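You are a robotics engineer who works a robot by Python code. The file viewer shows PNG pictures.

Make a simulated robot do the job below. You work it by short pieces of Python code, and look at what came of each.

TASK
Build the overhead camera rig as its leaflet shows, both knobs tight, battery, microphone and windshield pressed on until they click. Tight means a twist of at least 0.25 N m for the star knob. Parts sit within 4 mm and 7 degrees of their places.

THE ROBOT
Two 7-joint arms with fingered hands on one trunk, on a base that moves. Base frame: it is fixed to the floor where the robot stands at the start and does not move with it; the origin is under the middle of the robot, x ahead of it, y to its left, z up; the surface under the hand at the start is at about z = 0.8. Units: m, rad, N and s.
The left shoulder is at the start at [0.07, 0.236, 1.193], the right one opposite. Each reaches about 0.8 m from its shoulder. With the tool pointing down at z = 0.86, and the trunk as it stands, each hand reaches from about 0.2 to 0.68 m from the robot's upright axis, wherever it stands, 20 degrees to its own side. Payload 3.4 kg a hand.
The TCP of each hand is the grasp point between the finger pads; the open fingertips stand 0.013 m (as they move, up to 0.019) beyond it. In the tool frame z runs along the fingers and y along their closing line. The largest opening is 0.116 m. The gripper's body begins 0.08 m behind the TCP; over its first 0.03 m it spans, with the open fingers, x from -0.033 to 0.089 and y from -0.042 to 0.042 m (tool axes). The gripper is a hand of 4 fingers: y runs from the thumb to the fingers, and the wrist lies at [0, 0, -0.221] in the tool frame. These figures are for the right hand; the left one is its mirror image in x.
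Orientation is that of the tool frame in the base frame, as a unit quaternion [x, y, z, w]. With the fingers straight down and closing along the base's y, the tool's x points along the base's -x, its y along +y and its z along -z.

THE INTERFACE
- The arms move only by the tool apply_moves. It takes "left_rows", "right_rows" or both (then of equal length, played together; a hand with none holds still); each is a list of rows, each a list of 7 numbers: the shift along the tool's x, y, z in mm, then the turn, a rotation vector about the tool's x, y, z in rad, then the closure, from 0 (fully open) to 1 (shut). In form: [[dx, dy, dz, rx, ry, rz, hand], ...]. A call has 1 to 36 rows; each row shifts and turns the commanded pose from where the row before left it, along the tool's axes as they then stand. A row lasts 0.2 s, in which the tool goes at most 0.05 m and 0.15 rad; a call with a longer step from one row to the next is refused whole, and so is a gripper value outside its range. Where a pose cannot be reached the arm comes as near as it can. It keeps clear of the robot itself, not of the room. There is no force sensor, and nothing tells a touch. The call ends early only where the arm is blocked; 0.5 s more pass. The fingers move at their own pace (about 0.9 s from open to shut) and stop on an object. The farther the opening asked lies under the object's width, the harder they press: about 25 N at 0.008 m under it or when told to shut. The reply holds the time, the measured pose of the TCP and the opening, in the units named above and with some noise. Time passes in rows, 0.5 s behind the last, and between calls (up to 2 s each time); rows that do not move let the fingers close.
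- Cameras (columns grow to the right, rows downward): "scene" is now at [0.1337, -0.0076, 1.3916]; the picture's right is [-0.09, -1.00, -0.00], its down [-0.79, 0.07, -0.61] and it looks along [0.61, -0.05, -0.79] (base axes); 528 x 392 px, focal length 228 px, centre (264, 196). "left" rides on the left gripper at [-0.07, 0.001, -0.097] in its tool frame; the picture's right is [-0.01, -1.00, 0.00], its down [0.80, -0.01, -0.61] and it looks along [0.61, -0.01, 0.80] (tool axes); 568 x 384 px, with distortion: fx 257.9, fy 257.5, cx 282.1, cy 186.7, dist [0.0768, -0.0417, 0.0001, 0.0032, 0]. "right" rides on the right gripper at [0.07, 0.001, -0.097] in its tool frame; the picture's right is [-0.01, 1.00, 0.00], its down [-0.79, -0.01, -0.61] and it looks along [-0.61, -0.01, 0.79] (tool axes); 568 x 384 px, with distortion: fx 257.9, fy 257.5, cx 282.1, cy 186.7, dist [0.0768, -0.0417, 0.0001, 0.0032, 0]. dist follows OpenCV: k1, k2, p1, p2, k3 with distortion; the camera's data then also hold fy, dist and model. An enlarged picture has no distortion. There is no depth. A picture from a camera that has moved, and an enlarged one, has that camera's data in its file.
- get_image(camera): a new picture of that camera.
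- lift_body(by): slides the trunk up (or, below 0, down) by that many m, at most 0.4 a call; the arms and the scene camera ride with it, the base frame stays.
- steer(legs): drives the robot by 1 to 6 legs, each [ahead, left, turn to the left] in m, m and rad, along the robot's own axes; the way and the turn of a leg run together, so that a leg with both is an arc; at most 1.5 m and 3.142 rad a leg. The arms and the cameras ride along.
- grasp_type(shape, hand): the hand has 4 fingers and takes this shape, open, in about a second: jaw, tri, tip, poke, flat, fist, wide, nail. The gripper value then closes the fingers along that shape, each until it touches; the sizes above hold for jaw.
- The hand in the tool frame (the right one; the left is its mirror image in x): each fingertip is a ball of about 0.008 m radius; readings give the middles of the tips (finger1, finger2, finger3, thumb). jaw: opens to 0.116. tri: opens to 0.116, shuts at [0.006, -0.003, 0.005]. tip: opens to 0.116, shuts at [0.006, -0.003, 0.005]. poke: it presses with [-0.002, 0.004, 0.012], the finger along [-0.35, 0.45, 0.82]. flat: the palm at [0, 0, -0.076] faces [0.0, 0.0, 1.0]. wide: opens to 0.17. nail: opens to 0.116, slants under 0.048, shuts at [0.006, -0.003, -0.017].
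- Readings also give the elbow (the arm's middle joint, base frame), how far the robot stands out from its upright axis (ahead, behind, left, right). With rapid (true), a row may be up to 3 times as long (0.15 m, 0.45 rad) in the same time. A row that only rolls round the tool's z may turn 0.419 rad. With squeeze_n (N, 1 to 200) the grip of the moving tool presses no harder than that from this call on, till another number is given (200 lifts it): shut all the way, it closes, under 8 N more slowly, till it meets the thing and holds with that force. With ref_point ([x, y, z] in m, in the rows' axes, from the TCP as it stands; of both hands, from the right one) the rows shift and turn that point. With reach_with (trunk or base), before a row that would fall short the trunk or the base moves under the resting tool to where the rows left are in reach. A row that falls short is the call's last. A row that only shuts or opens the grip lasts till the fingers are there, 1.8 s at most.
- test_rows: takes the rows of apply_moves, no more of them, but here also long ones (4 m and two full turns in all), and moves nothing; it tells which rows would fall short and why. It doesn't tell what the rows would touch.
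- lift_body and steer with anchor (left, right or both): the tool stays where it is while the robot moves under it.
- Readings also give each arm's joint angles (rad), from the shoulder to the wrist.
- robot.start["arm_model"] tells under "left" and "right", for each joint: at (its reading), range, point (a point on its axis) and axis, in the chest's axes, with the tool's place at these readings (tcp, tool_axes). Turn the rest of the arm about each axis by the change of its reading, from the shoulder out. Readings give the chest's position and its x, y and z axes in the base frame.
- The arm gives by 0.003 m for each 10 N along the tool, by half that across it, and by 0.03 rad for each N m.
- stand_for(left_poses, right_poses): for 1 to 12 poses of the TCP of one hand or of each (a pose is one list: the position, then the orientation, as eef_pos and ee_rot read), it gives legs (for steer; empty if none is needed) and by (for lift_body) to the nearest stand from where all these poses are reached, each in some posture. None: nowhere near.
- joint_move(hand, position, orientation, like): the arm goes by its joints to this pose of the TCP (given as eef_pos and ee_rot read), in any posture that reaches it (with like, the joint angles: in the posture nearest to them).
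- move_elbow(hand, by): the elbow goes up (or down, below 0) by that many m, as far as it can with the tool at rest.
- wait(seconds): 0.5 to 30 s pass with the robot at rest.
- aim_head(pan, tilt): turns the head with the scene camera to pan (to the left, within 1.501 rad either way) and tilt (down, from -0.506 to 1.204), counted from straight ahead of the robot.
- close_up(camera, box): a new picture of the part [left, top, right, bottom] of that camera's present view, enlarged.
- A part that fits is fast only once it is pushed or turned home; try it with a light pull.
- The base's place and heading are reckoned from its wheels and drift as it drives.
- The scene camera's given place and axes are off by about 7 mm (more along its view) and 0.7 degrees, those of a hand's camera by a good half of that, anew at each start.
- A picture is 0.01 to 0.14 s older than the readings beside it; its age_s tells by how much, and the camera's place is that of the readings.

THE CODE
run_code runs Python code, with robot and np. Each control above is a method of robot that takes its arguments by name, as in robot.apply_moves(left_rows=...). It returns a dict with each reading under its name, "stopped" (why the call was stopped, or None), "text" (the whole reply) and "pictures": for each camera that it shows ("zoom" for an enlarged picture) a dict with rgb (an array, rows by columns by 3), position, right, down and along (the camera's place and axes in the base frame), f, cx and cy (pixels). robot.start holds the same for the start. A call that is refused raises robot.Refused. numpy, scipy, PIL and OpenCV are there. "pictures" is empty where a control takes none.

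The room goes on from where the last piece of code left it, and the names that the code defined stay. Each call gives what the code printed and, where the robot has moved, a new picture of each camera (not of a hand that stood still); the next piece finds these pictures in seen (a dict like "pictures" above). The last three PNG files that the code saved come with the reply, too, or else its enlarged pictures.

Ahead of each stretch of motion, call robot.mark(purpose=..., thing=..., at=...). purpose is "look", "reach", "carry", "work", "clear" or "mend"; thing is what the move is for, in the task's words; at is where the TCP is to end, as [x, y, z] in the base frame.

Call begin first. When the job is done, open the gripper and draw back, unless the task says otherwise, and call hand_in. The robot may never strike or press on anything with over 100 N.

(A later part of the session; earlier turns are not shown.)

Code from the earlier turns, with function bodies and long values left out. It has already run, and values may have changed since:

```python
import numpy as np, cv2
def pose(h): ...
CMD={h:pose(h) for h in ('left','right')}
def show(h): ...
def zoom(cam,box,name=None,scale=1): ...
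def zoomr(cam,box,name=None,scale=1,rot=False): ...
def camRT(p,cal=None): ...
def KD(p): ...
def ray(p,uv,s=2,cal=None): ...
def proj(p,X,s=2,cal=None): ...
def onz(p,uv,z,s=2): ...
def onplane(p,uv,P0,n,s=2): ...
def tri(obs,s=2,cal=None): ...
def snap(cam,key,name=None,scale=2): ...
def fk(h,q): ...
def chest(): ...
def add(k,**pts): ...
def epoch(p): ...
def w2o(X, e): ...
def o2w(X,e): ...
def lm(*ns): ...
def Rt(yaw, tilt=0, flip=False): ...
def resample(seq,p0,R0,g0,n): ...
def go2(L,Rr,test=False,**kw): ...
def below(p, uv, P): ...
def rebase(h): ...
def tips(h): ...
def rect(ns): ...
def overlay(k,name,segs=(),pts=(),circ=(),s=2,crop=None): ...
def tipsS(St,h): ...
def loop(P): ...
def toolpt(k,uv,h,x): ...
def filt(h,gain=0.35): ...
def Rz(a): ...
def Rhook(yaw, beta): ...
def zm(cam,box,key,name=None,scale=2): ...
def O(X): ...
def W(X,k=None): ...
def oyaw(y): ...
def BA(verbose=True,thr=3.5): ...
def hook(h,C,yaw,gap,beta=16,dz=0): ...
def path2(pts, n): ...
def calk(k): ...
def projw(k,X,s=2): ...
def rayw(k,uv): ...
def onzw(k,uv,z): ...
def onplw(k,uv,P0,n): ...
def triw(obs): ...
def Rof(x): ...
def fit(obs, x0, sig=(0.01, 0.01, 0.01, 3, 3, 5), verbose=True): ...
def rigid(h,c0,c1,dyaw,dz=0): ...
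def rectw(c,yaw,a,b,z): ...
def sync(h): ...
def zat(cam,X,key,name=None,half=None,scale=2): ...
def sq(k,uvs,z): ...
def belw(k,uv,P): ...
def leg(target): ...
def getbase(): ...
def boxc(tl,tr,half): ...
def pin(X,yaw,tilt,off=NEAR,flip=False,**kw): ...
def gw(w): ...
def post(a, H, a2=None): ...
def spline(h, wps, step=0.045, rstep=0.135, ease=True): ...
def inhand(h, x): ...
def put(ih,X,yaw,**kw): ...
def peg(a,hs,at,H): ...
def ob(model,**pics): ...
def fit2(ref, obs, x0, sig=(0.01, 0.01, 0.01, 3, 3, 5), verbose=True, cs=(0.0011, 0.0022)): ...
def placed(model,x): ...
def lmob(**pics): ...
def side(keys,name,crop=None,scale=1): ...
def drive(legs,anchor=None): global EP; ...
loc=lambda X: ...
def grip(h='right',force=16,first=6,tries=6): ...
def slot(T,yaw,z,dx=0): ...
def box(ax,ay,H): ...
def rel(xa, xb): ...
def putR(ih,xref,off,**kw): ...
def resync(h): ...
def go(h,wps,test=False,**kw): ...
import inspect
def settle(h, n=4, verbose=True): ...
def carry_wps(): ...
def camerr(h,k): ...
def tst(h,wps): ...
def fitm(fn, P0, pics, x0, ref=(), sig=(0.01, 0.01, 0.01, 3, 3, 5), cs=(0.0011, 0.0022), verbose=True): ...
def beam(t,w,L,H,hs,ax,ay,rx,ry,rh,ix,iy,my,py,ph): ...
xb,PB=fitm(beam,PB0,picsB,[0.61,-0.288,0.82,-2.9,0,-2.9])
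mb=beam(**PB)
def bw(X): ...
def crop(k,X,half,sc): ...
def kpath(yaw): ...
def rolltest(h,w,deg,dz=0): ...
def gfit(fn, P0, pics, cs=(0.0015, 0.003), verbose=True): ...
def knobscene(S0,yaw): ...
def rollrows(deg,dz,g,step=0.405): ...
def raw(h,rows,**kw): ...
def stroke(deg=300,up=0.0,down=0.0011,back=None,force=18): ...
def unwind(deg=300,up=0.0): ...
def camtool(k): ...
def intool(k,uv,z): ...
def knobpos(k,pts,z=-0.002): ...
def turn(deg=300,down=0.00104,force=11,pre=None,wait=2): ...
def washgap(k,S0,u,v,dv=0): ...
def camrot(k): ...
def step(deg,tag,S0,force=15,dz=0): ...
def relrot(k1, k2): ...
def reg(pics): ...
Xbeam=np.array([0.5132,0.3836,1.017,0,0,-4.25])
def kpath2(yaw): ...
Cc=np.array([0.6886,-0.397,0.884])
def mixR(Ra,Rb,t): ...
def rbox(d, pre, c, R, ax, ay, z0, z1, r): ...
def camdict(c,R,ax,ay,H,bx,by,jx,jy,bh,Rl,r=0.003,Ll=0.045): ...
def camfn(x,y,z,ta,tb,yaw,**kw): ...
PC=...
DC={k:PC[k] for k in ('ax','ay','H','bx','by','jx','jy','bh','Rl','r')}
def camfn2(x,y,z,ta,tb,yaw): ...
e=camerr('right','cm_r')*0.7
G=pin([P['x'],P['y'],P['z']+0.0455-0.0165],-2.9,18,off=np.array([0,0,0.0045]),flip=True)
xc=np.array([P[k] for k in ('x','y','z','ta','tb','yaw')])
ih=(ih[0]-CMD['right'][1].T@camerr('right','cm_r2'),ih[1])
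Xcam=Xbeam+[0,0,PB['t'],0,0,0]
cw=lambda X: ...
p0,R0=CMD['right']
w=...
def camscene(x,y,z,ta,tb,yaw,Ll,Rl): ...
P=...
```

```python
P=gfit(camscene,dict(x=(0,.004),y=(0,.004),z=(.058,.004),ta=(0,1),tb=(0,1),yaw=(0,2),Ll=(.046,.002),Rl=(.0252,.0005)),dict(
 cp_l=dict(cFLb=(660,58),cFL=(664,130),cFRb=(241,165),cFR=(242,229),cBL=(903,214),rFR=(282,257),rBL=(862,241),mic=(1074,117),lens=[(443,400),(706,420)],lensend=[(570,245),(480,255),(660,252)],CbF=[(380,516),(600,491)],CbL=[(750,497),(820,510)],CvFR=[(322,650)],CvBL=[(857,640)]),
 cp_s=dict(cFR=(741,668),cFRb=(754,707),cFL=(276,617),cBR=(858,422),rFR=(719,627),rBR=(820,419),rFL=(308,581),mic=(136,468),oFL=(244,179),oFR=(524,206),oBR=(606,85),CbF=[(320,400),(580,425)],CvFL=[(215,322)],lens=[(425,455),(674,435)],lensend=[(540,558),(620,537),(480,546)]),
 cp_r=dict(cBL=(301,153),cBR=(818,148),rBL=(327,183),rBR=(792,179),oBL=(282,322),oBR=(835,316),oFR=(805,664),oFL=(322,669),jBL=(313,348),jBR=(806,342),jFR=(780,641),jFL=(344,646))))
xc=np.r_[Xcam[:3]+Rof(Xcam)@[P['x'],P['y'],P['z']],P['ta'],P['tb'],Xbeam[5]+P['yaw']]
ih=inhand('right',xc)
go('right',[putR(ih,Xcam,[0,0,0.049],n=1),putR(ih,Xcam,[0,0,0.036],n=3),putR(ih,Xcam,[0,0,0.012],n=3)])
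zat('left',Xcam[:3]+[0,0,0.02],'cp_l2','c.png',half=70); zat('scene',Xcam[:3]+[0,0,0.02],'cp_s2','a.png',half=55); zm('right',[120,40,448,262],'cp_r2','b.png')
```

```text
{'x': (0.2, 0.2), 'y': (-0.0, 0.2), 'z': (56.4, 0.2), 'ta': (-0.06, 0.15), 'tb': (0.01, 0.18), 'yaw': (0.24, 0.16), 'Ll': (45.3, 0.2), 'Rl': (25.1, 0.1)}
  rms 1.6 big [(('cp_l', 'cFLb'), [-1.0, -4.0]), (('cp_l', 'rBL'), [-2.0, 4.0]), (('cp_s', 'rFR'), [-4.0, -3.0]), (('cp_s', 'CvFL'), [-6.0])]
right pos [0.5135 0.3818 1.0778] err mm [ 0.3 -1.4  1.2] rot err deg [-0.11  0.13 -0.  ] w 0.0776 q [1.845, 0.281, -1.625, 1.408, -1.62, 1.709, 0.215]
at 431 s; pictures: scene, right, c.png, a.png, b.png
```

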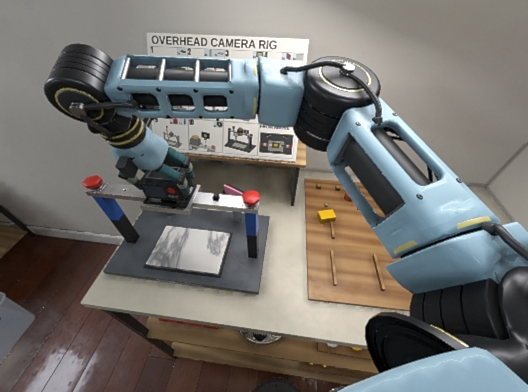

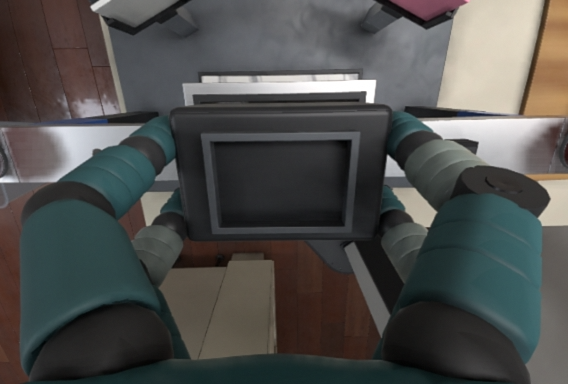

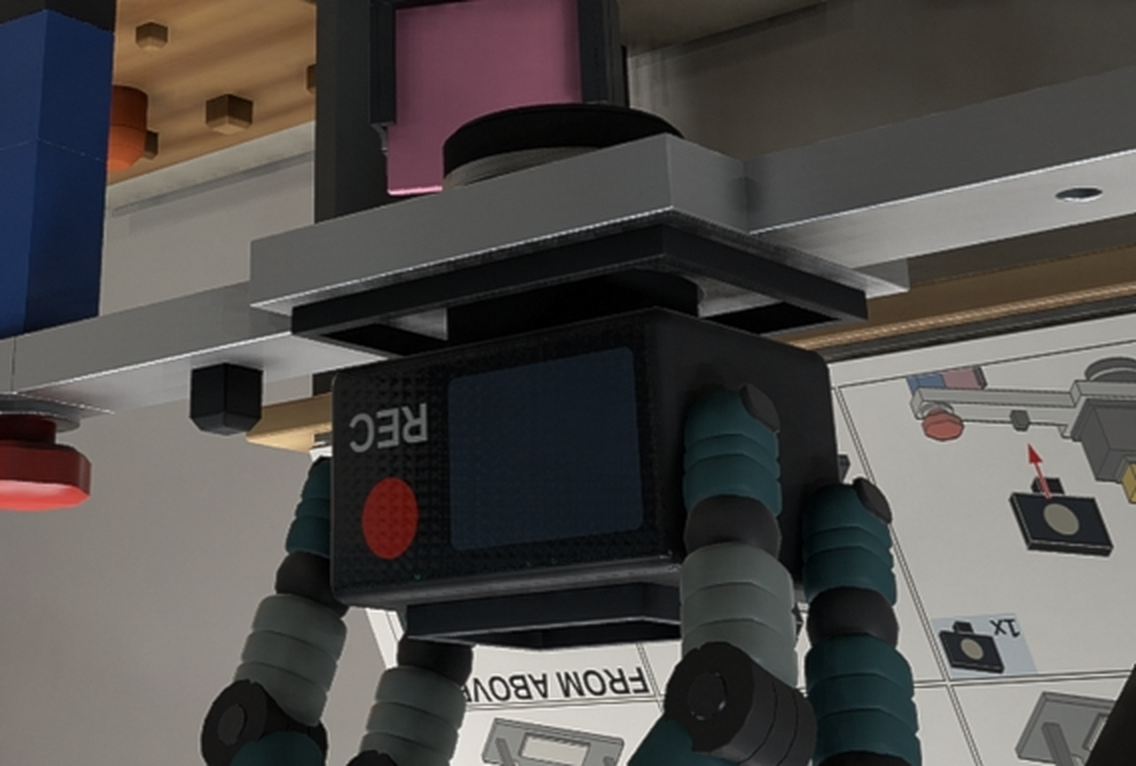

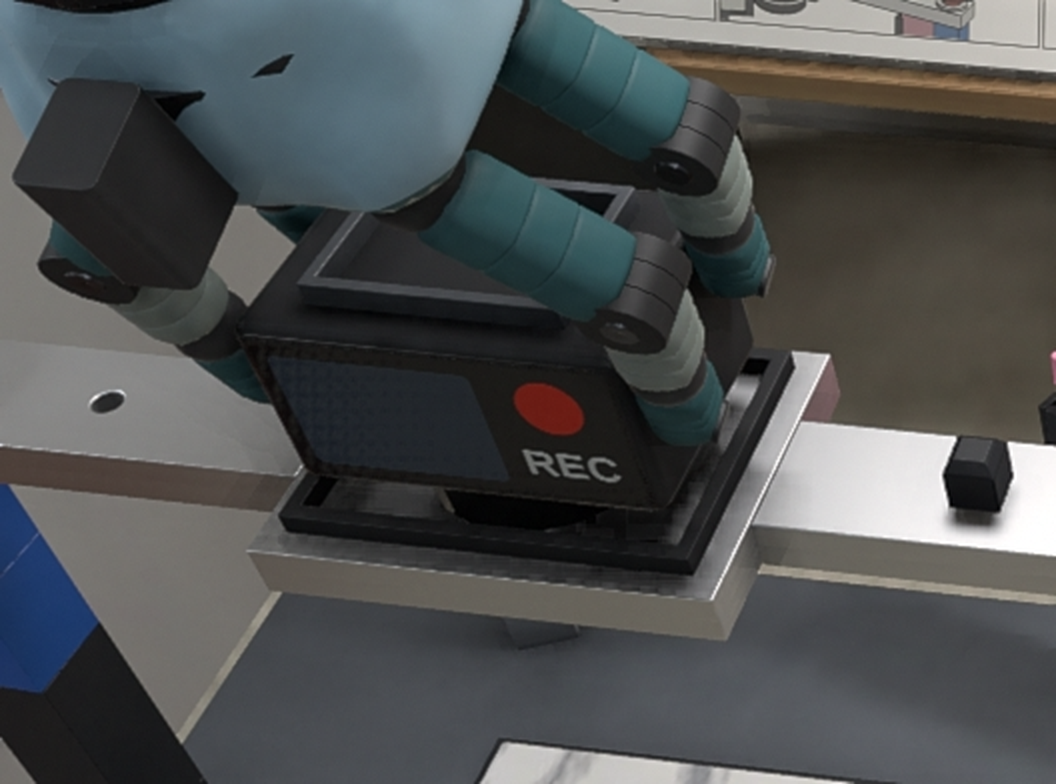

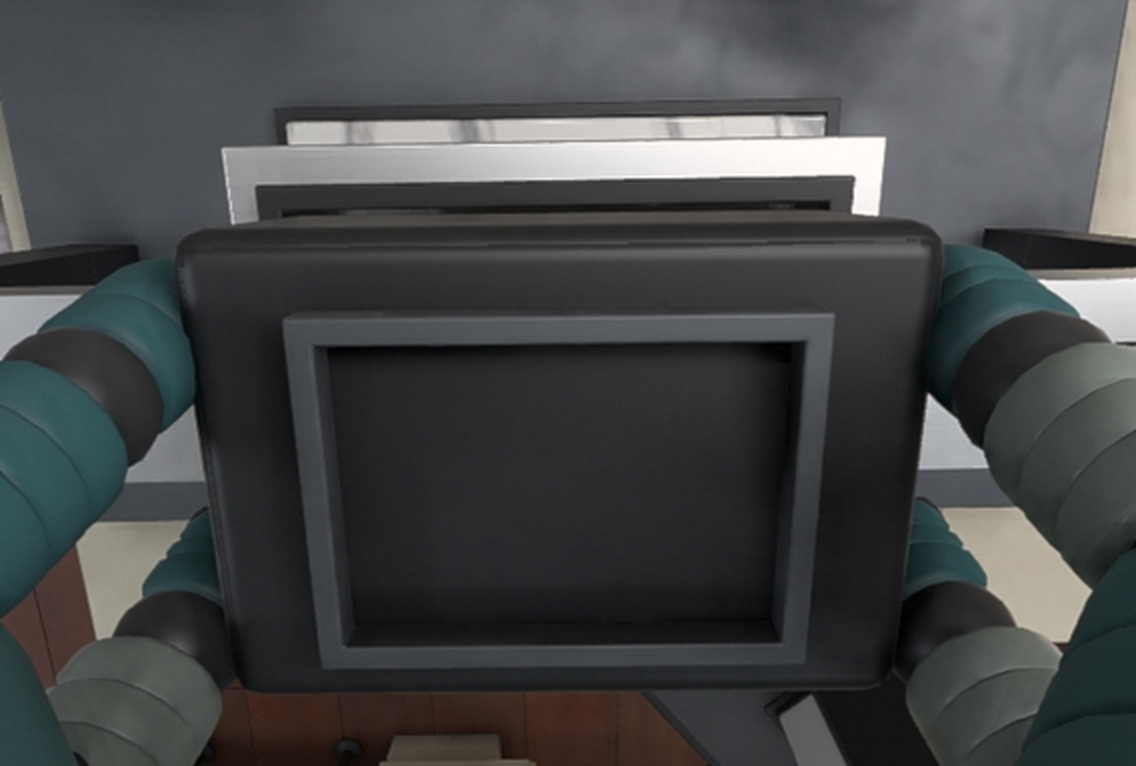

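```python
go('right',[putR(ih,Xcam,[0,0,-0.0025],n=3)])
zat('left',Xcam[:3]+[0,0,0.02],'cp_l3','c.png',half=70); zat('scene',[0.65,0.0,0.825],'bt_s','a.png',half=44)
```

```text
right pos [0.5127 0.3826 1.0642] err mm [-0.5 -0.6  2.1] rot err deg [-0.    0.01  0.02] w 0.0776 q [1.824, 0.284, -1.637, 1.421, -1.635, 1.686, 0.229]
at 432 s; pictures: scene, right, c.png, a.png
```

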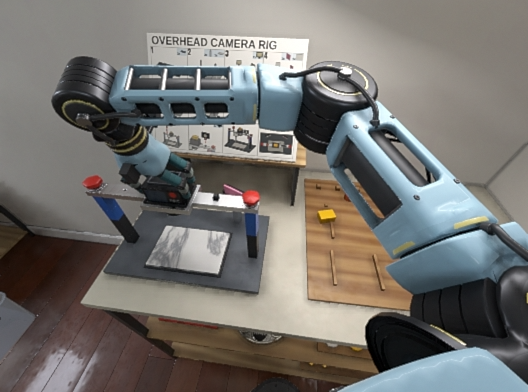

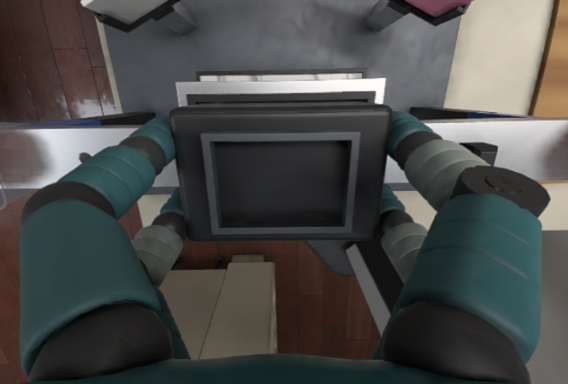

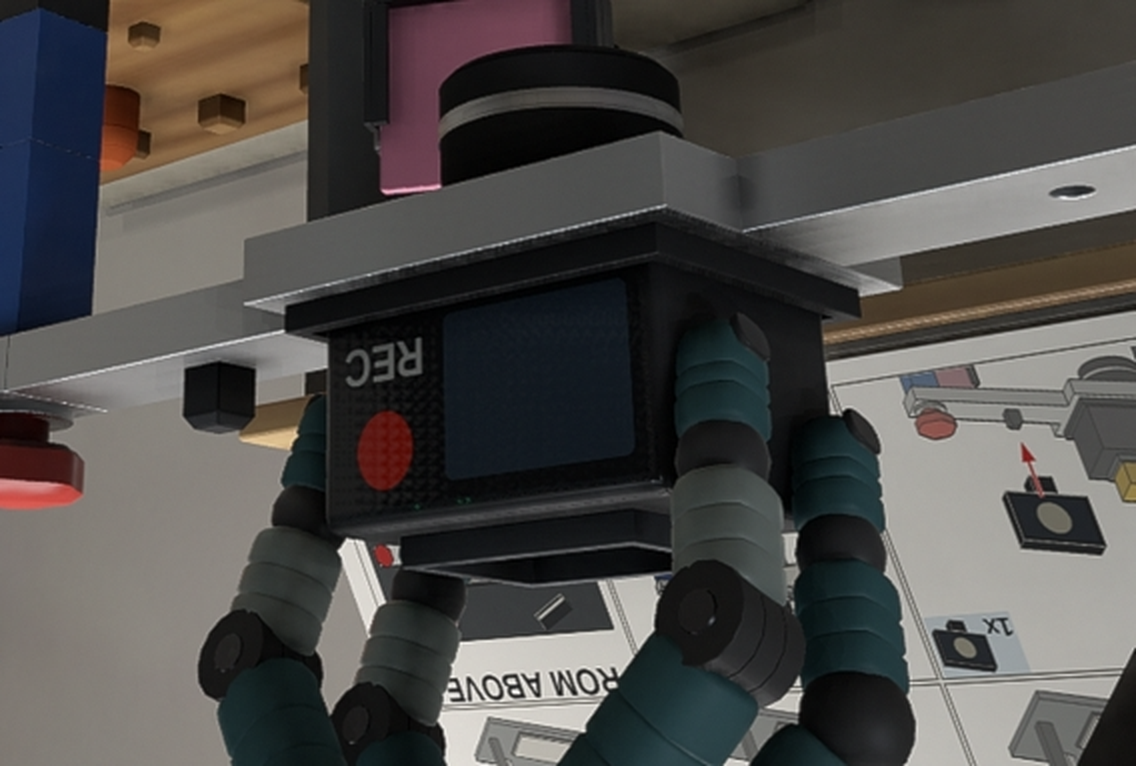

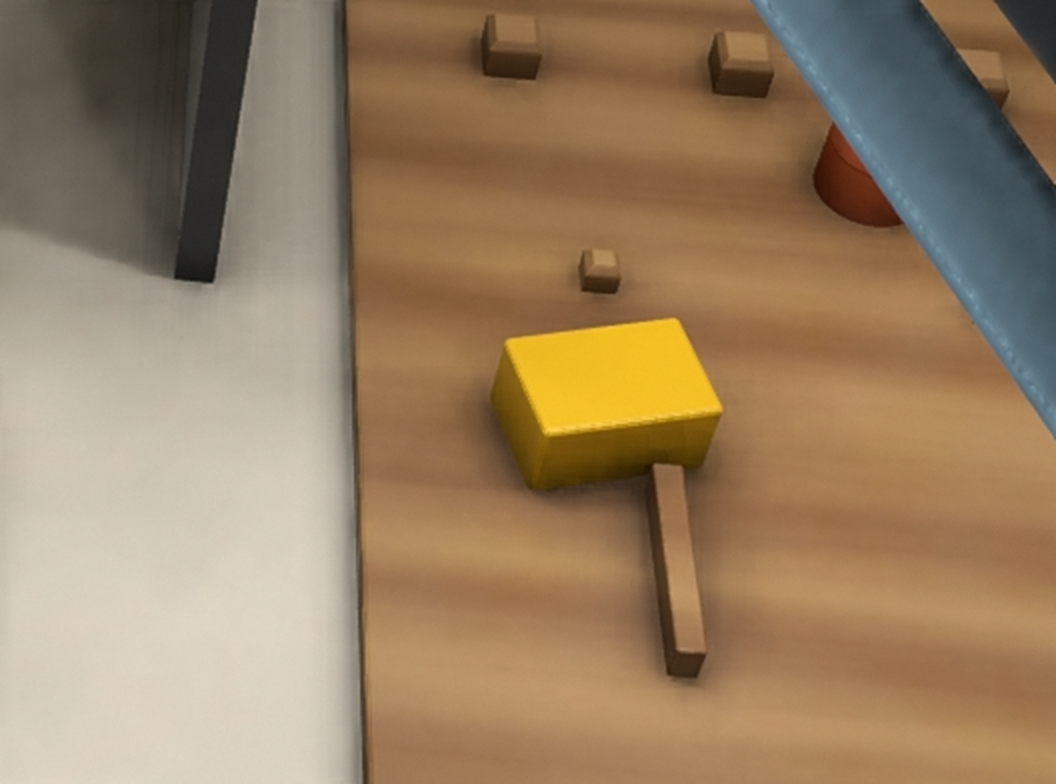

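```python
def batdict(c,R,ax,ay,H,r):
    d={}; rbox(d,'Y',c,R,ax,ay,0,H,r); return d
def batfn(x,y,z,yaw,**kw): return batdict(np.array([x,y,z]),Rz(yaw),**kw)
PY=gfit(batfn,dict(x=(0.645,.01),y=(0.0,.01),z=(0.8101,.0003),yaw=(10,8),ax=(.0168,.002),ay=(.0246,.002),H=(.025,.004),r=(.0015,.0005)),dict(
 bt_s=dict(YtB=[(530,336),(660,320)],YtR=[(688,335),(715,391)],YbF=[(560,487),(630,477)],YbL=[(500,419),(522,468)],YvBL=[(498,368)],YvFR=[(711,441)]),
 t3=dict(YtB=[(135,122),(235,91)],YtR=[(258,100),(277,135)],YbF=[(175,228),(230,210)],YbL=[(135,195),(148,224)],YvFR=[(284,172)]),
 bm_r5=dict(YbR=[(310,625),(400,611)],YvBR=[(281,700)])))
for uv in ((653,465),(682,465),(675,655),(706,654)):
    X=onzw('bt_s',uv,0.8175); print(X,(Rz(-PY['yaw'])@(X-[PY['x'],PY['y'],0.81])*1000).round(1))
print(belw('bt_s',(701,676),onzw('bt_s',(706,654),0.8175)))
```

```text
{'x': (648.6, 1.5), 'y': (-18.1, 1.7), 'z': (810.1, 0.3), 'yaw': (12.81, 0.6), 'ax': (16.5, 0.3), 'ay': (25.6, 0.3), 'H': (25.7, 0.8), 'r': (0.8, 0.3)}
  rms 0.8 big []
[ 0.6328 -0.0317  0.8175] [-18.4  -9.8   7.5]
[ 0.6333 -0.0395  0.8175] [-19.6 -17.5   7.5]
[ 0.5721 -0.0284  0.8175] [-76.8   6.9   7.5]
[ 0.5729 -0.0363  0.8175] [-77.8  -0.9   7.5]
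[ 0.5725 -0.0371  0.8083]
at 432 s; pictures: none, as the robot has not moved
```

```python
print('shelf corner',onzw('tr_s',(161,186),0.995))
p0,R0=CMD['right']
robot.mark(purpose='clear',thing='camera',at=list(map(float,p0+[0,0,0.055])))
go('right',[dict(p=p0+[0,0,0.002],g=gw(0.102),gnow=True,n=2)])
Yc=np.array([0.6486,-0.018,0.829]); Ry=Rt(oyaw(102.8),0)
wps=spline('right',[dict(p=p0+[-0.003,0,0.05],R=R0),dict(p=O([0.555,0.24,1.125]),R=mixR(R0,Ry,0.3),g=gw(0.085)),dict(p=O([0.615,0.04,1.03]),R=mixR(R0,Ry,0.8),g=gw(0.055)),dict(p=O(Yc+[-0.003,0,0.062]),R=Ry,g=gw(0.046))],rstep=0.14)
robot.mark(purpose='reach',thing='battery',at=list(map(float,O(Yc))))
go('right',wps)
zat('right',Yc,'bt_r','b.png',half=80); zat('scene',Xcam[:3]+[0,0,0.02],'cp_s4','a.png',half=55); zat('left',Xcam[:3]+[0,0,0.02],'cp_l4','c.png',half=70)
```

```text
shelf corner [0.6893 0.0685 0.995 ]
right pos [0.5132 0.3822 1.0646] err mm [-0.  -1.   0.5] rot err deg [0.   0.13 0.02] w 0.104 q [1.824, 0.284, -1.637, 1.417, -1.634, 1.688, 0.223]
right pos [ 0.6435 -0.0217  0.8925] err mm [ 0.1 -1.9  1.5] rot err deg [0.22 0.27 0.06] w 0.047 q [1.581, 1.48, -1.827, 1.689, -1.595, 1.326, 0.604]
at 437 s; pictures: scene, right, b.png, a.png, c.png
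```

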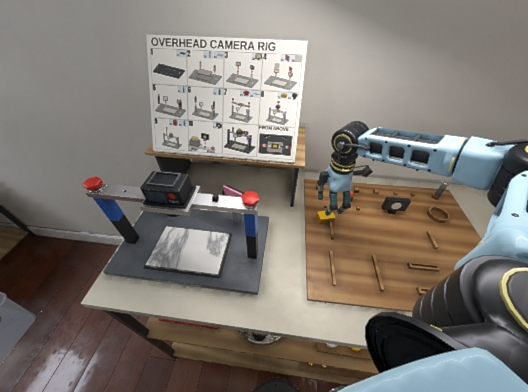

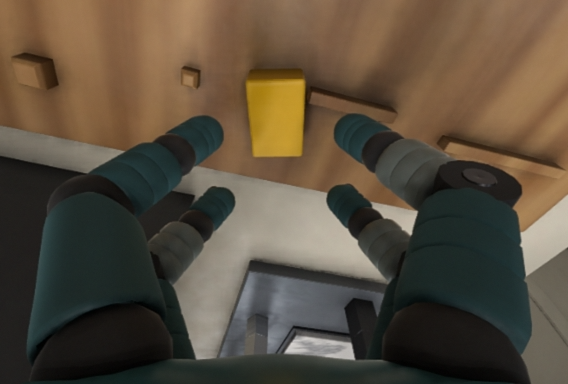

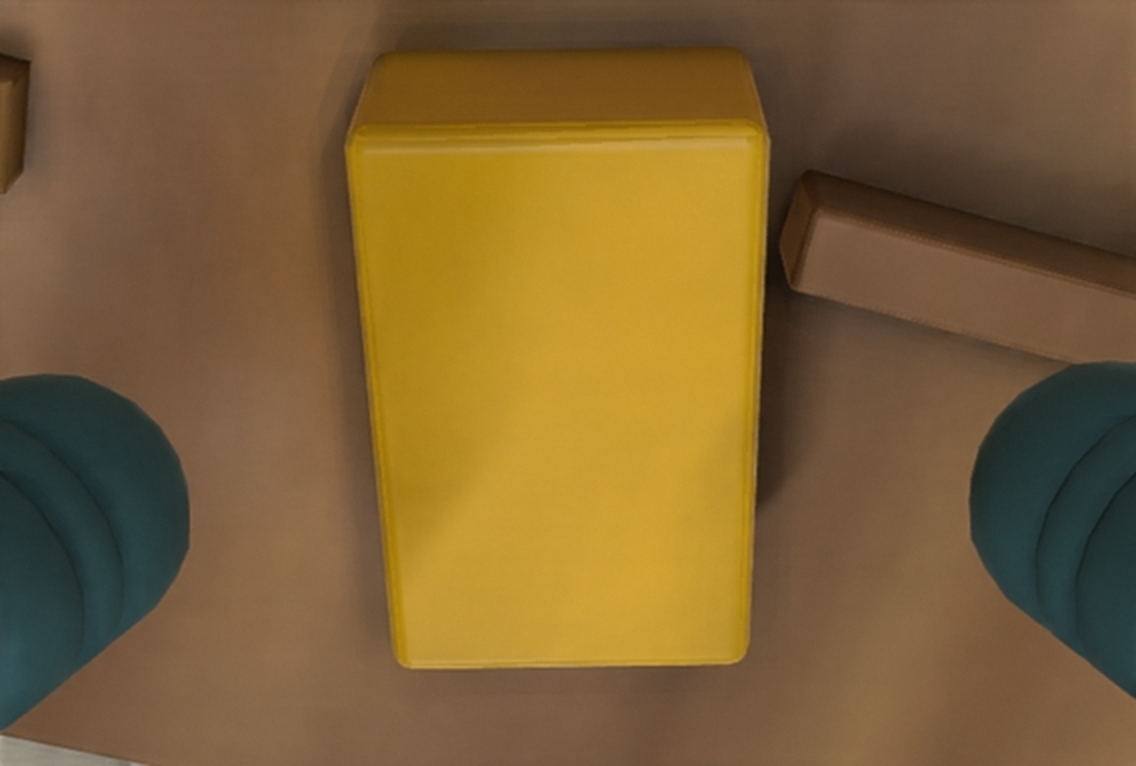

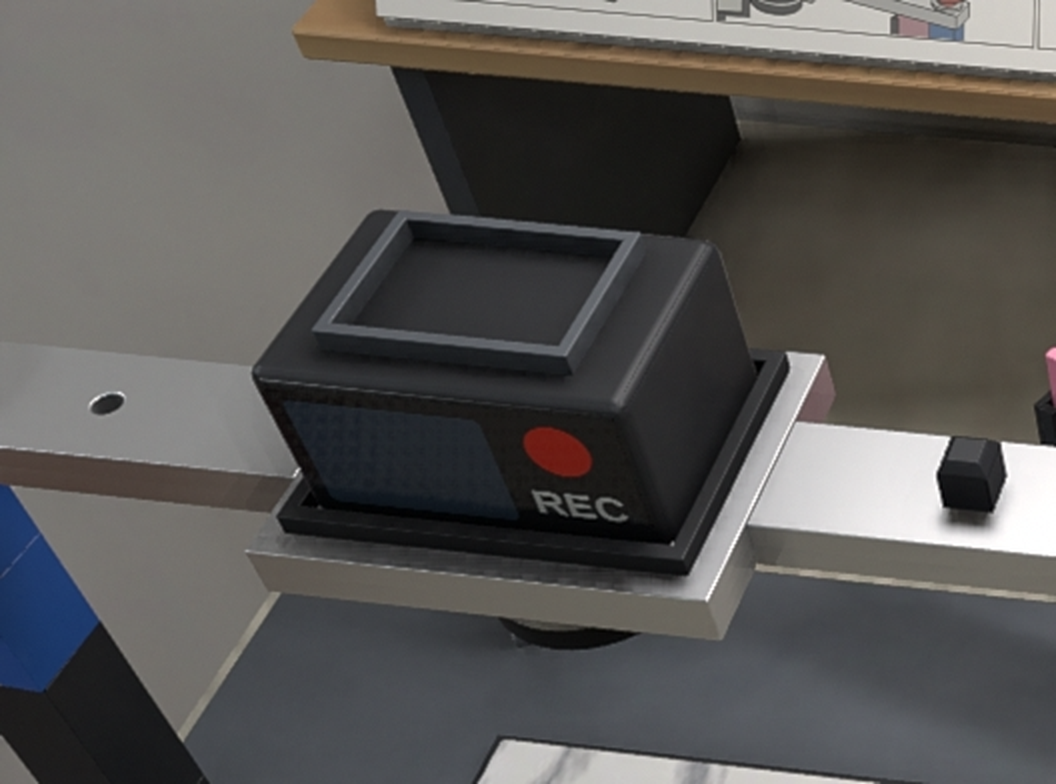

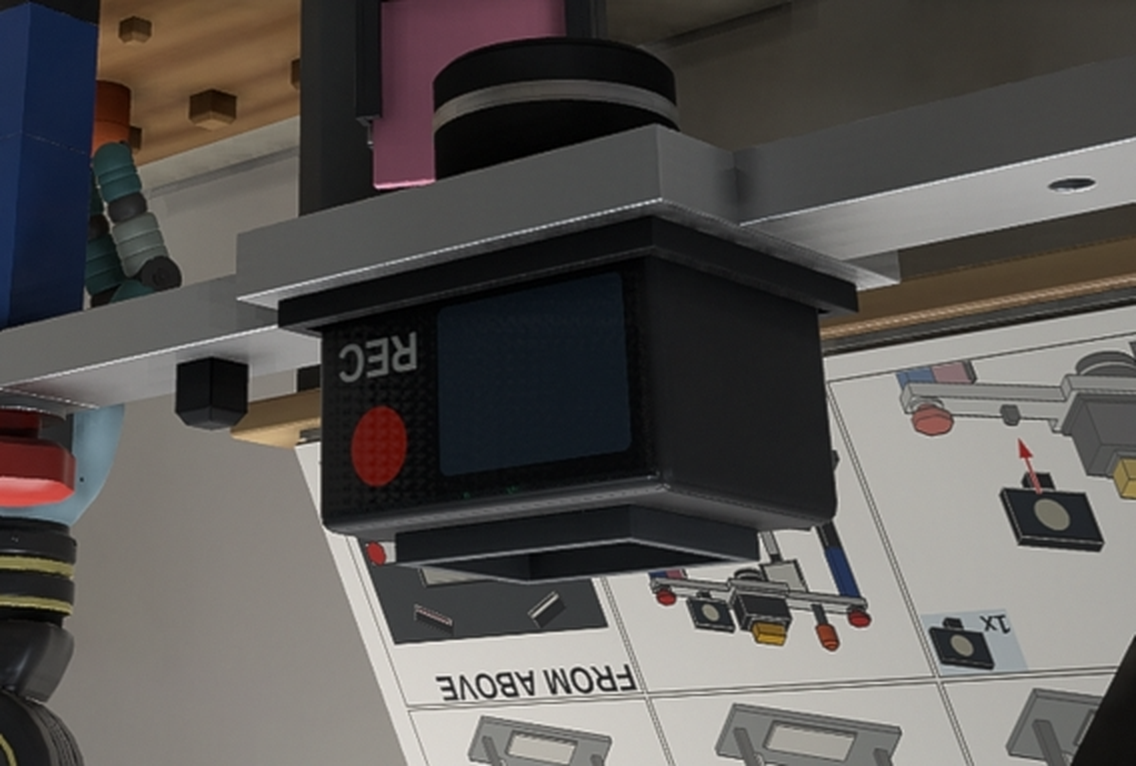

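```python
obr=dict(YtB=[(349,190),(390,630)],YtF=[(769,170),(750,630)],YtL=[(430,668),(710,665)],YbR=[(410,53),(710,48)],YvBR=[(361,95)],YvFR=[(759,90)])
PY=gfit(batfn,dict(x=(0.648,.005),y=(-0.018,.005),z=(0.8101,.0003),yaw=(12,4),ax=(.0168,.002),ay=(.0246,.002),H=(.025,.004),r=(.0015,.0007)),dict(bt_r=obr,
 bt_s=dict(YtB=[(530,336),(660,320)],YtR=[(688,335),(715,391)],YbF=[(560,487),(630,477)],YbL=[(500,419),(522,468)],YvBL=[(498,368)],YvFR=[(711,441)]),
 t3=dict(YtB=[(135,122),(235,91)],YtR=[(258,100),(277,135)],YbF=[(175,228),(230,210)],YbL=[(135,195),(148,224)],YvFR=[(284,172)])))
DY={k:PY[k] for k in ('ax','ay','H','r')}
Ph=gfit(lambda x,y,z,yaw: batfn(x,y,z,yaw,**DY),dict(x=(0.648,.005),y=(-0.018,.005),z=(0.8101,.001),yaw=(12,4)),dict(bt_r=obr),cs=(1e-5,1e-5))
Pc=gfit(camscene,dict(x=(0,.002),y=(0,.002),z=(0,.004),ta=(0,1),tb=(0,1),yaw=(0,2),Ll=(.0453,.0002),Rl=(.0251,.0002)),dict(
 cp_l4=dict(cFLb=(656,123),cFL=(661,199),cFRb=(238,233),cFR=(238,298),cBL=(899,283),rFR=(278,326),rBL=(859,311),mic=(1072,185),oFR=(396,560),oFL=(632,540),oBL=(757,562)),
 cp_s4=dict(cFR=(706,600),cFRb=(722,639),cFL=(247,550),cBR=(825,355),rFL=(277,514),mic=(107,403),oFL=(312,330),oFR=(567,357),oBR=(640,234),oBL=(399,212),jFL=(332,322),jFR=(560,346),jBR=(622,241),jBL=(410,221))))
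e=camerr('right','bt_r'); print(e*1000)
G=pin([Ph['x'],Ph['y'],0.8101+0.0188],90+Ph['yaw'],0,off=np.array([0,0,0.0045])); G['p']=G['p']-0.8*e
robot.mark(purpose='reach',thing='battery',at=list(map(float,G['p'])))
go('right',[dict(p=G['p']+[0,0,0.02],R=G['R'],v=0.025),dict(p=G['p'],R=G['R'],v=0.012)])
grip(force=24,first=3)
zm('right',[153,86,413,262],'bt_r2','b.png'); zat('scene',[0.65,-0.018,0.83],'bt_s2','a.png',half=36)
```

```text
{'x': (648.5, 1.3), 'y': (-17.4, 1.2), 'z': (810.1, 0.3), 'yaw': (12.57, 0.26), 'ax': (16.9, 0.1), 'ay': (25.0, 0.2), 'H': (24.5, 0.5), 'r': (0.6, 0.2)}
  rms 1.0 big []
{'x': (648.3, 0.1), 'y': (-17.8, 0.2), 'z': (812.0, 0.4), 'yaw': (11.89, 0.23)}
  rms 3.0 big [(('bt_r', 'YtB'), [6.0]), (('bt_r', 'YtF'), [-4.0]), (('bt_r', 'YbR'), [4.0])]
{'x': (0.1, 0.3), 'y': (0.4, 0.3), 'z': (0.9, 0.2), 'ta': (0.46, 0.26), 'tb': (0.1, 0.33), 'yaw': (-0.17, 0.25), 'Ll': (45.3, 0.2), 'Rl': (25.1, 0.2)}
  rms 1.3 big [(('cp_l4', 'rBL'), [-2.0, 4.0])]
[1.4401 1.2015 0.5   ]
right pos [ 0.6447 -0.0214  0.8322] err mm [-0.2 -0.8 -0.8] rot err deg [0.   0.   0.08] w 0.047 q [1.459, 1.408, -1.876, 1.609, -1.609, 1.152, 0.62]
right pos [ 0.6454 -0.0207  0.8331] err mm [ 0.5 -0.1  0.1] rot err deg [0.07 0.09 0.08] w 0.031 q [1.459, 1.407, -1.878, 1.607, -1.607, 1.154, 0.618]
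grip after 1 [[0.0191, 0.0234, 0.0039], [-0.0183, 0.0223, 0.0038], [-0.0185, -0.0205, 0.0041], [0.0187, -0.0208, 0.0028]]
at 441 s; pictures: scene, right, b.png, a.png
```

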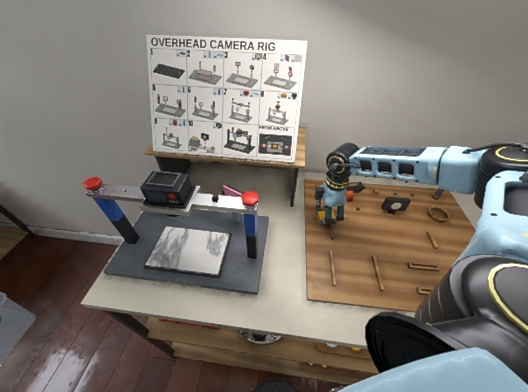

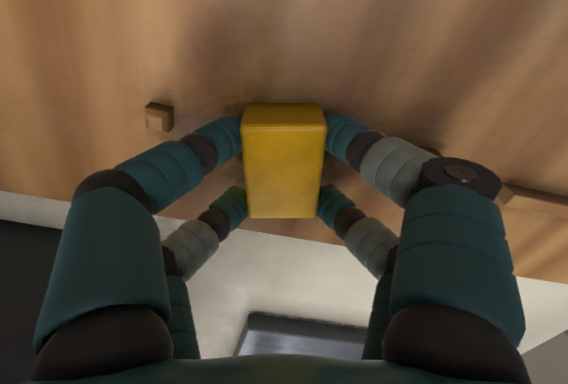

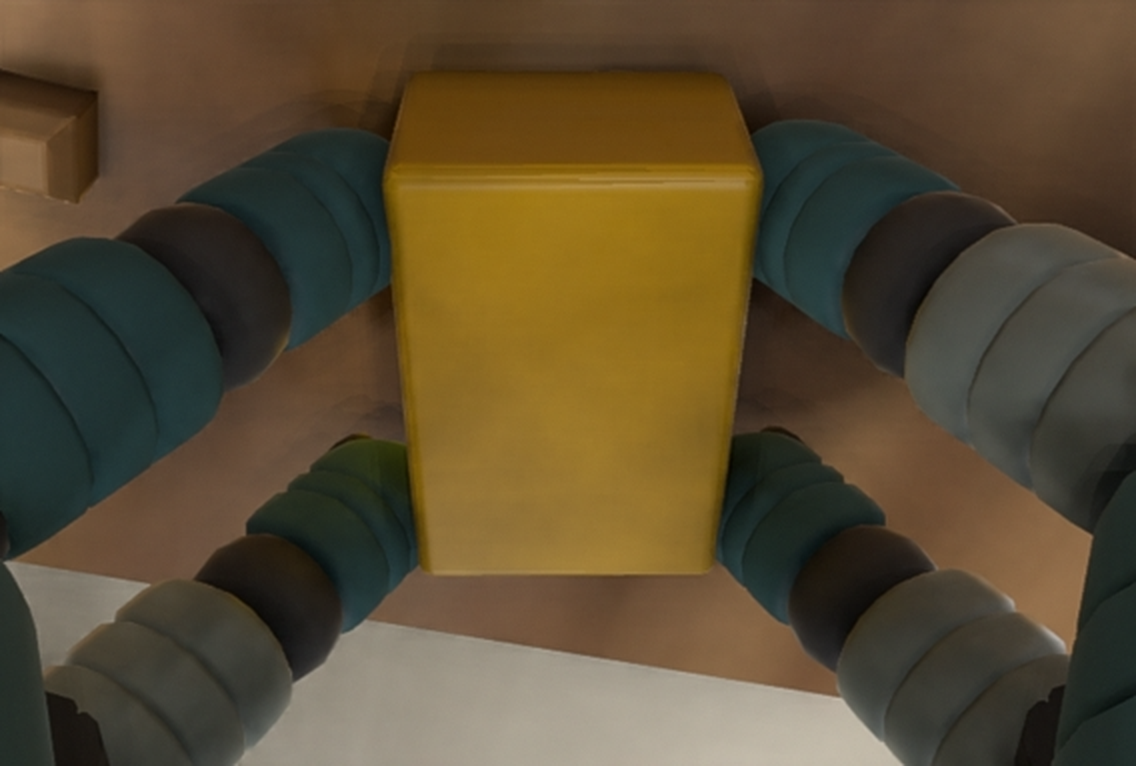

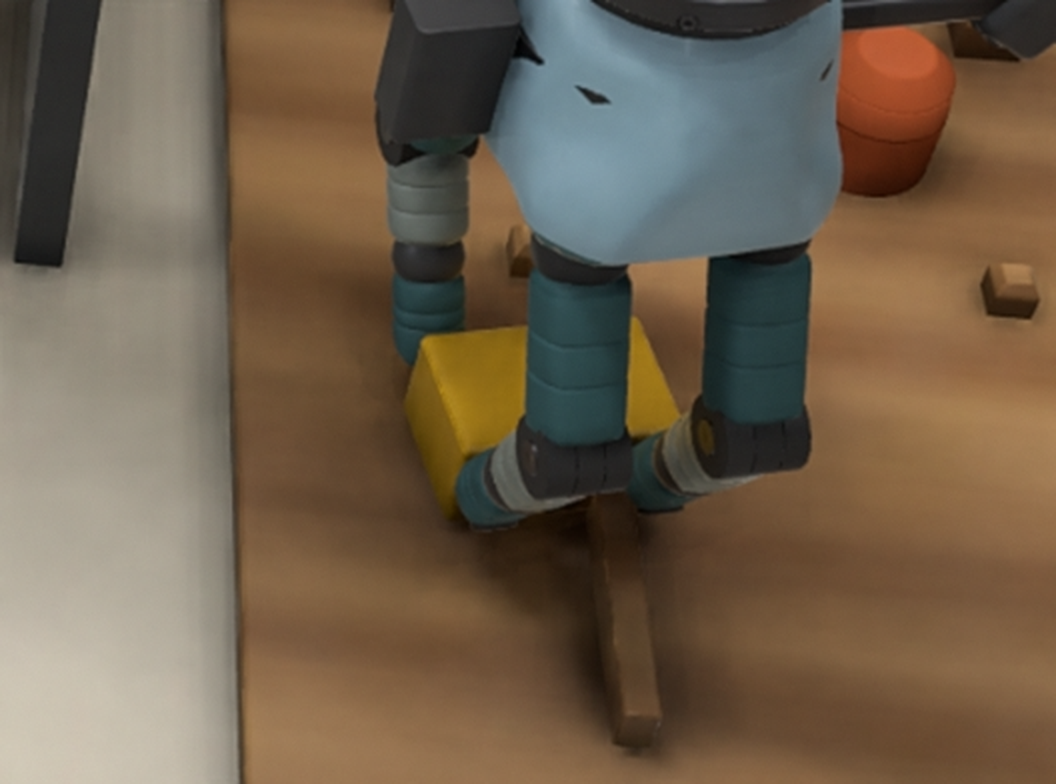

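```python
src=inspect.getsource(gfit).replace("_,P,B,rad=m[n];","_,P,B,rad=m[n][:4];").replace("for sg in (1,-1):","for sg in ((1,-1) if len(m[n])<5 else (np.sign(s_@(P-m[n][4])),)):")
exec(src); GFIT_SRC=src
_rbox=rbox
def rbox(d,pre,c,R,ax,ay,z0,z1,r):
    e={}; _rbox(e,pre,c,R,ax,ay,z0,z1,r); d.update({k:v+(c+R@[0,0,(z0+z1)/2],) for k,v in e.items()})
obr2=dict(YtB=[(386,210),(417,545)],YtF=[(761,200),(717,545)],YtL=[(450,575),(690,575)],YbR=[(440,72),(690,71)],YvBR=[(398,118)],YvFR=[(749,118)])
def batfn6(x,y,z,ta,tb,yaw,**kw): return batdict(np.array([x,y,z]),Rof(np.array([0,0,0,ta,tb,yaw])),**kw)
PY=gfit(batfn,dict(x=(0.648,.005),y=(-0.018,.005),z=(0.8101,.0003),yaw=(12,4),ax=(.0168,.002),ay=(.0246,.002),H=(.025,.004),r=(.0015,.0005)),dict(bt_r=obr,bt_r2=obr2,
 bt_s=dict(YtB=[(530,336),(660,320)],YtR=[(688,335),(715,391)],YbF=[(560,487),(630,477)],YbL=[(500,419),(522,468)],YvBL=[(498,368)],YvFR=[(711,441)]),
 t3=dict(YtB=[(135,122),(235,91)],YtR=[(258,100),(277,135)],YbF=[(175,228),(230,210)],YbL=[(135,195),(148,224)],YvFR=[(284,172)])))
DY={k:PY[k] for k in ('ax','ay','H','r')}
Ph=gfit(lambda **kw: batfn6(**kw,**DY),dict(x=(0.648,.005),y=(-0.018,.005),z=(0.8101,.002),ta=(0,.7),tb=(0,.7),yaw=(12,4)),dict(bt_r2=obr2),cs=(1e-5,1e-5))
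xy=np.array([Ph[k] for k in ('x','y','z','ta','tb','yaw')]); ih=inhand('right',xy); ih=(ih[0]-CMD['right'][1].T@camerr('right','bt_r2'),ih[1]); print(ih)
Xc=Xcam+[0.0001,0.0003,0.0005,0,0,-0.15]; Xbay=Xc+[0,0,DC['H'],0,0,0]
cw=lambda X,yaw: put(ih,X,yaw); p0,R0=CMD['right']
w=spline('right',[dict(p=p0+[-0.002,0,0.04],R=R0),cw([0.605,0.05,1.0],8),cw([0.57,0.22,1.10],1),cw([0.52,0.36,1.105],Xbay[5]),putR(ih,Xbay,[0,0,0.0125])],step=0.042)
go('right',w+[putR(ih,Xbay,[0,0,-0.008],n=5)],test=True)
```

```text
{'x': (647.4, 1.0), 'y': (-18.6, 1.0), 'z': (810.2, 0.3), 'yaw': (11.7, 0.2), 'ax': (17.0, 0.1), 'ay': (25.0, 0.2), 'H': (24.9, 0.5), 'r': (1.6, 0.4)}
  rms 1.9 big [(('bt_r2', 'YtB'), [4.0]), (('bt_r2', 'YtF'), [6.0]), (('bt_r2', 'YvFR'), [-4.0])]
{'x': (645.6, 0.2), 'y': (-19.6, 0.2), 'z': (811.2, 0.3), 'ta': (0.12, 0.63), 'tb': (-0.05, 0.54), 'yaw': (10.44, 0.29)}
  rms 1.4 big []
(array([0.0004, 0.0016, 0.0217]), array([[ 0.0254, -0.9997,  0.0018],
       [-0.9997, -0.0254,  0.0013],
       [-0.0012, -0.0019, -1.    ]]))
21 every row is in reach
at 441 s; pictures: scene
```

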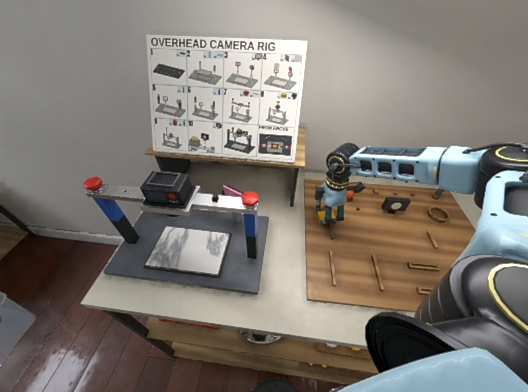

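```python
robot.mark(purpose='carry',thing='battery',at=list(map(float,putR(ih,Xbay,[0,0,0])['p'])))
go('right',w)
zat('left',Xbay[:3]+[0,0,0.0],'yp_l','c.png',half=50); zat('scene',Xbay[:3]+[0,0,0.012],'yp_s','a.png',half=44); zm('right',[153,60,413,236],'yp_r','b.png')
```

```text
right pos [0.5146 0.3825 1.1129] err mm [-0.6 -0.8  2.1] rot err deg [ 0.26 -0.08  0.39] w 0.031 q [1.85, 0.272, -1.55, 1.14, -1.363, 1.761, 1.553]
at 446 s; pictures: scene, right, c.png, a.png, b.png
```

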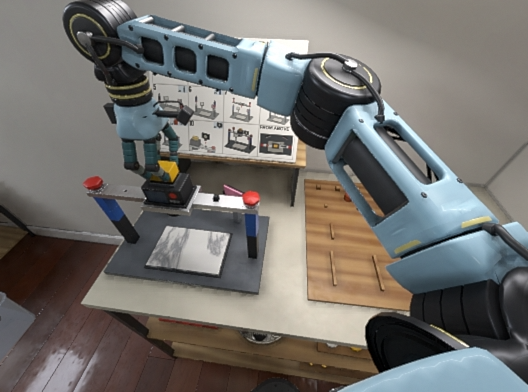

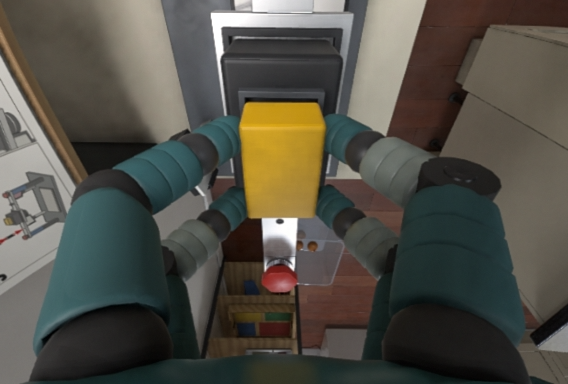

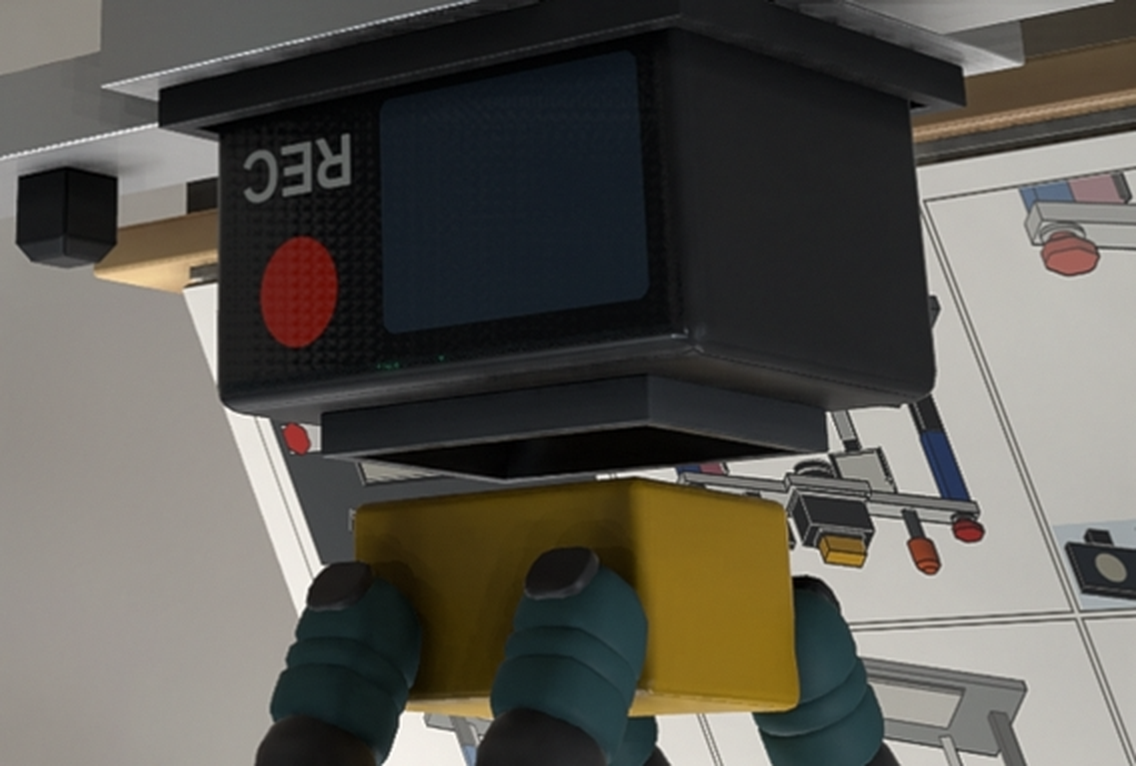

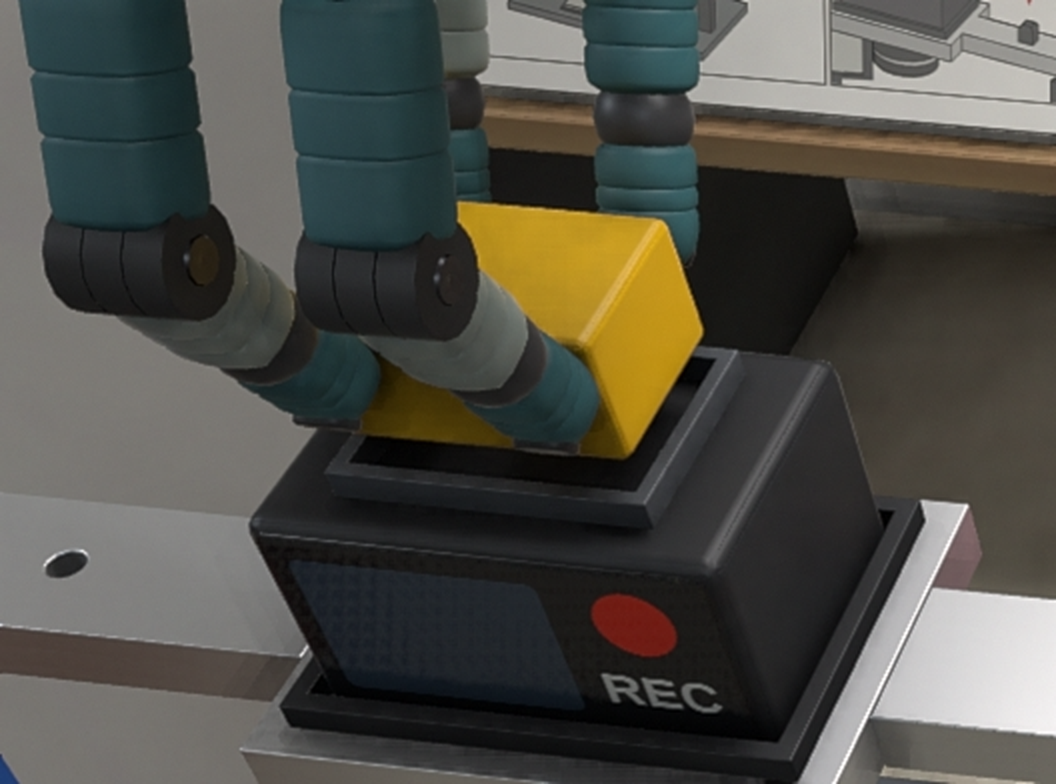

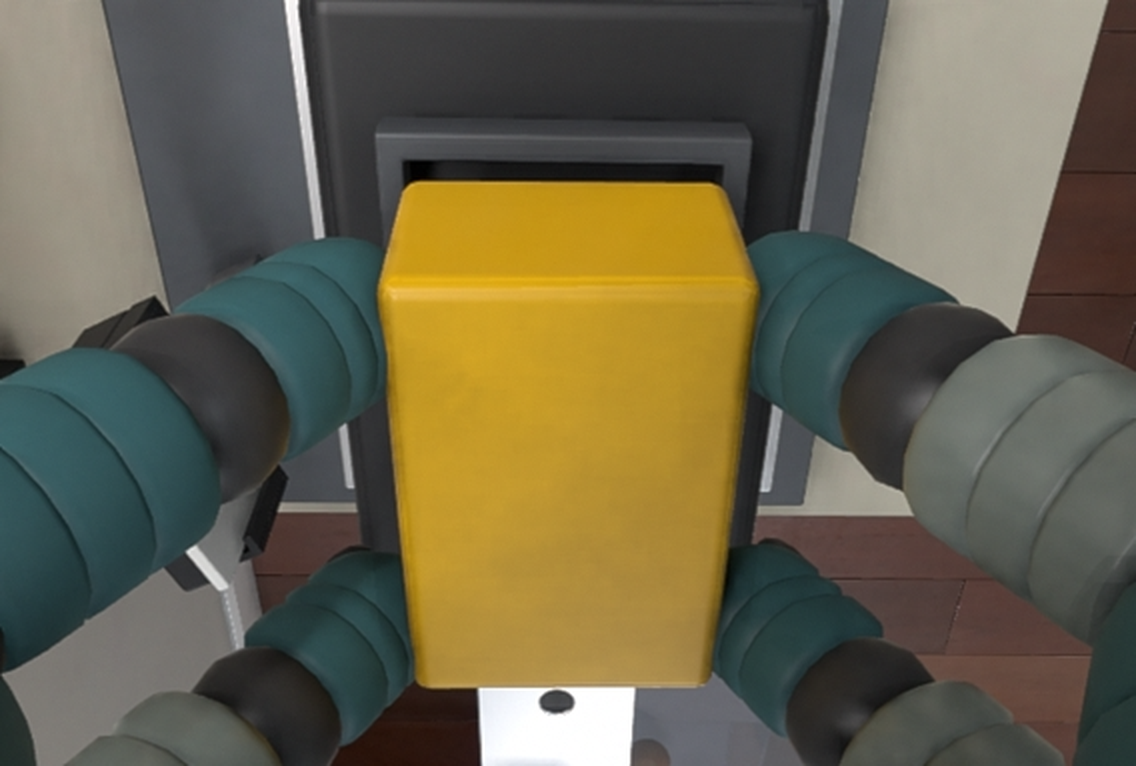

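```python
def bayscene(x,y,z,ta,tb,yaw):
    d=camdict(Xc[:3],Rof(Xc),**DC); d.update(placed(mb,Xbeam)); d.update(batdict(Xbay[:3]+Rof(Xbay)@[x,y,z],Rof(np.array([0,0,0,ta,tb,Xbay[5]+yaw])),**DY)); return d
PQ=dict(x=(0,.004),y=(0,.004),z=(.013,.004),ta=(0,1),tb=(0,1),yaw=(0,2))
P=gfit(bayscene,PQ,dict(
 yp_l=dict(oFR=(321,455),oFL=(649,422),oBL=(827,452),oFR0=(322,413),oFL0=(646,374),oBL0=(825,412),CvFR=[(219,300)],CvBL=[(922,250)],YbF=[(390,502),(600,480)],YbL=[(680,484),(770,500)],YvFR=[(356,540)],YvBL=[(792,600)],YtL=[(700,713),(780,711)]),
 yp_s=dict(oFL=(326,471),oFR=(646,505),oBR=(739,351),jFL=(350,461),jFR=(637,491),jBR=(717,360),YtB=[(480,203),(640,218)],YvBR=[(685,275)],YbR=[(685,360),(645,427)],YbF=[(400,437),(605,458)]),
 yp_r=dict(oBR=(375,134),oFR=(752,139),jBR=(402,160),jFR=(724,165),YbR=[(440,181),(690,182)],YvBR=[(392,230)],YvFR=[(742,230)],YtB=[(381,330),(413,660)],YtF=[(757,330),(714,660)],YtL=[(450,688),(680,688)])))
```

```text
{'x': (-0.2, 0.2), 'y': (-0.8, 0.1), 'z': (12.3, 0.1), 'ta': (0.3, 0.31), 'tb': (-0.97, 0.38), 'yaw': (0.21, 0.28)}
  rms 2.4 big [(('yp_l', 'YbF'), [-4.0]), (('yp_l', 'YbL'), [-5.0]), (('yp_l', 'YbL'), [-6.0]), (('yp_l', 'YtL'), [13.0])]
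at 446 s; pictures: none, as the robot has not moved
```

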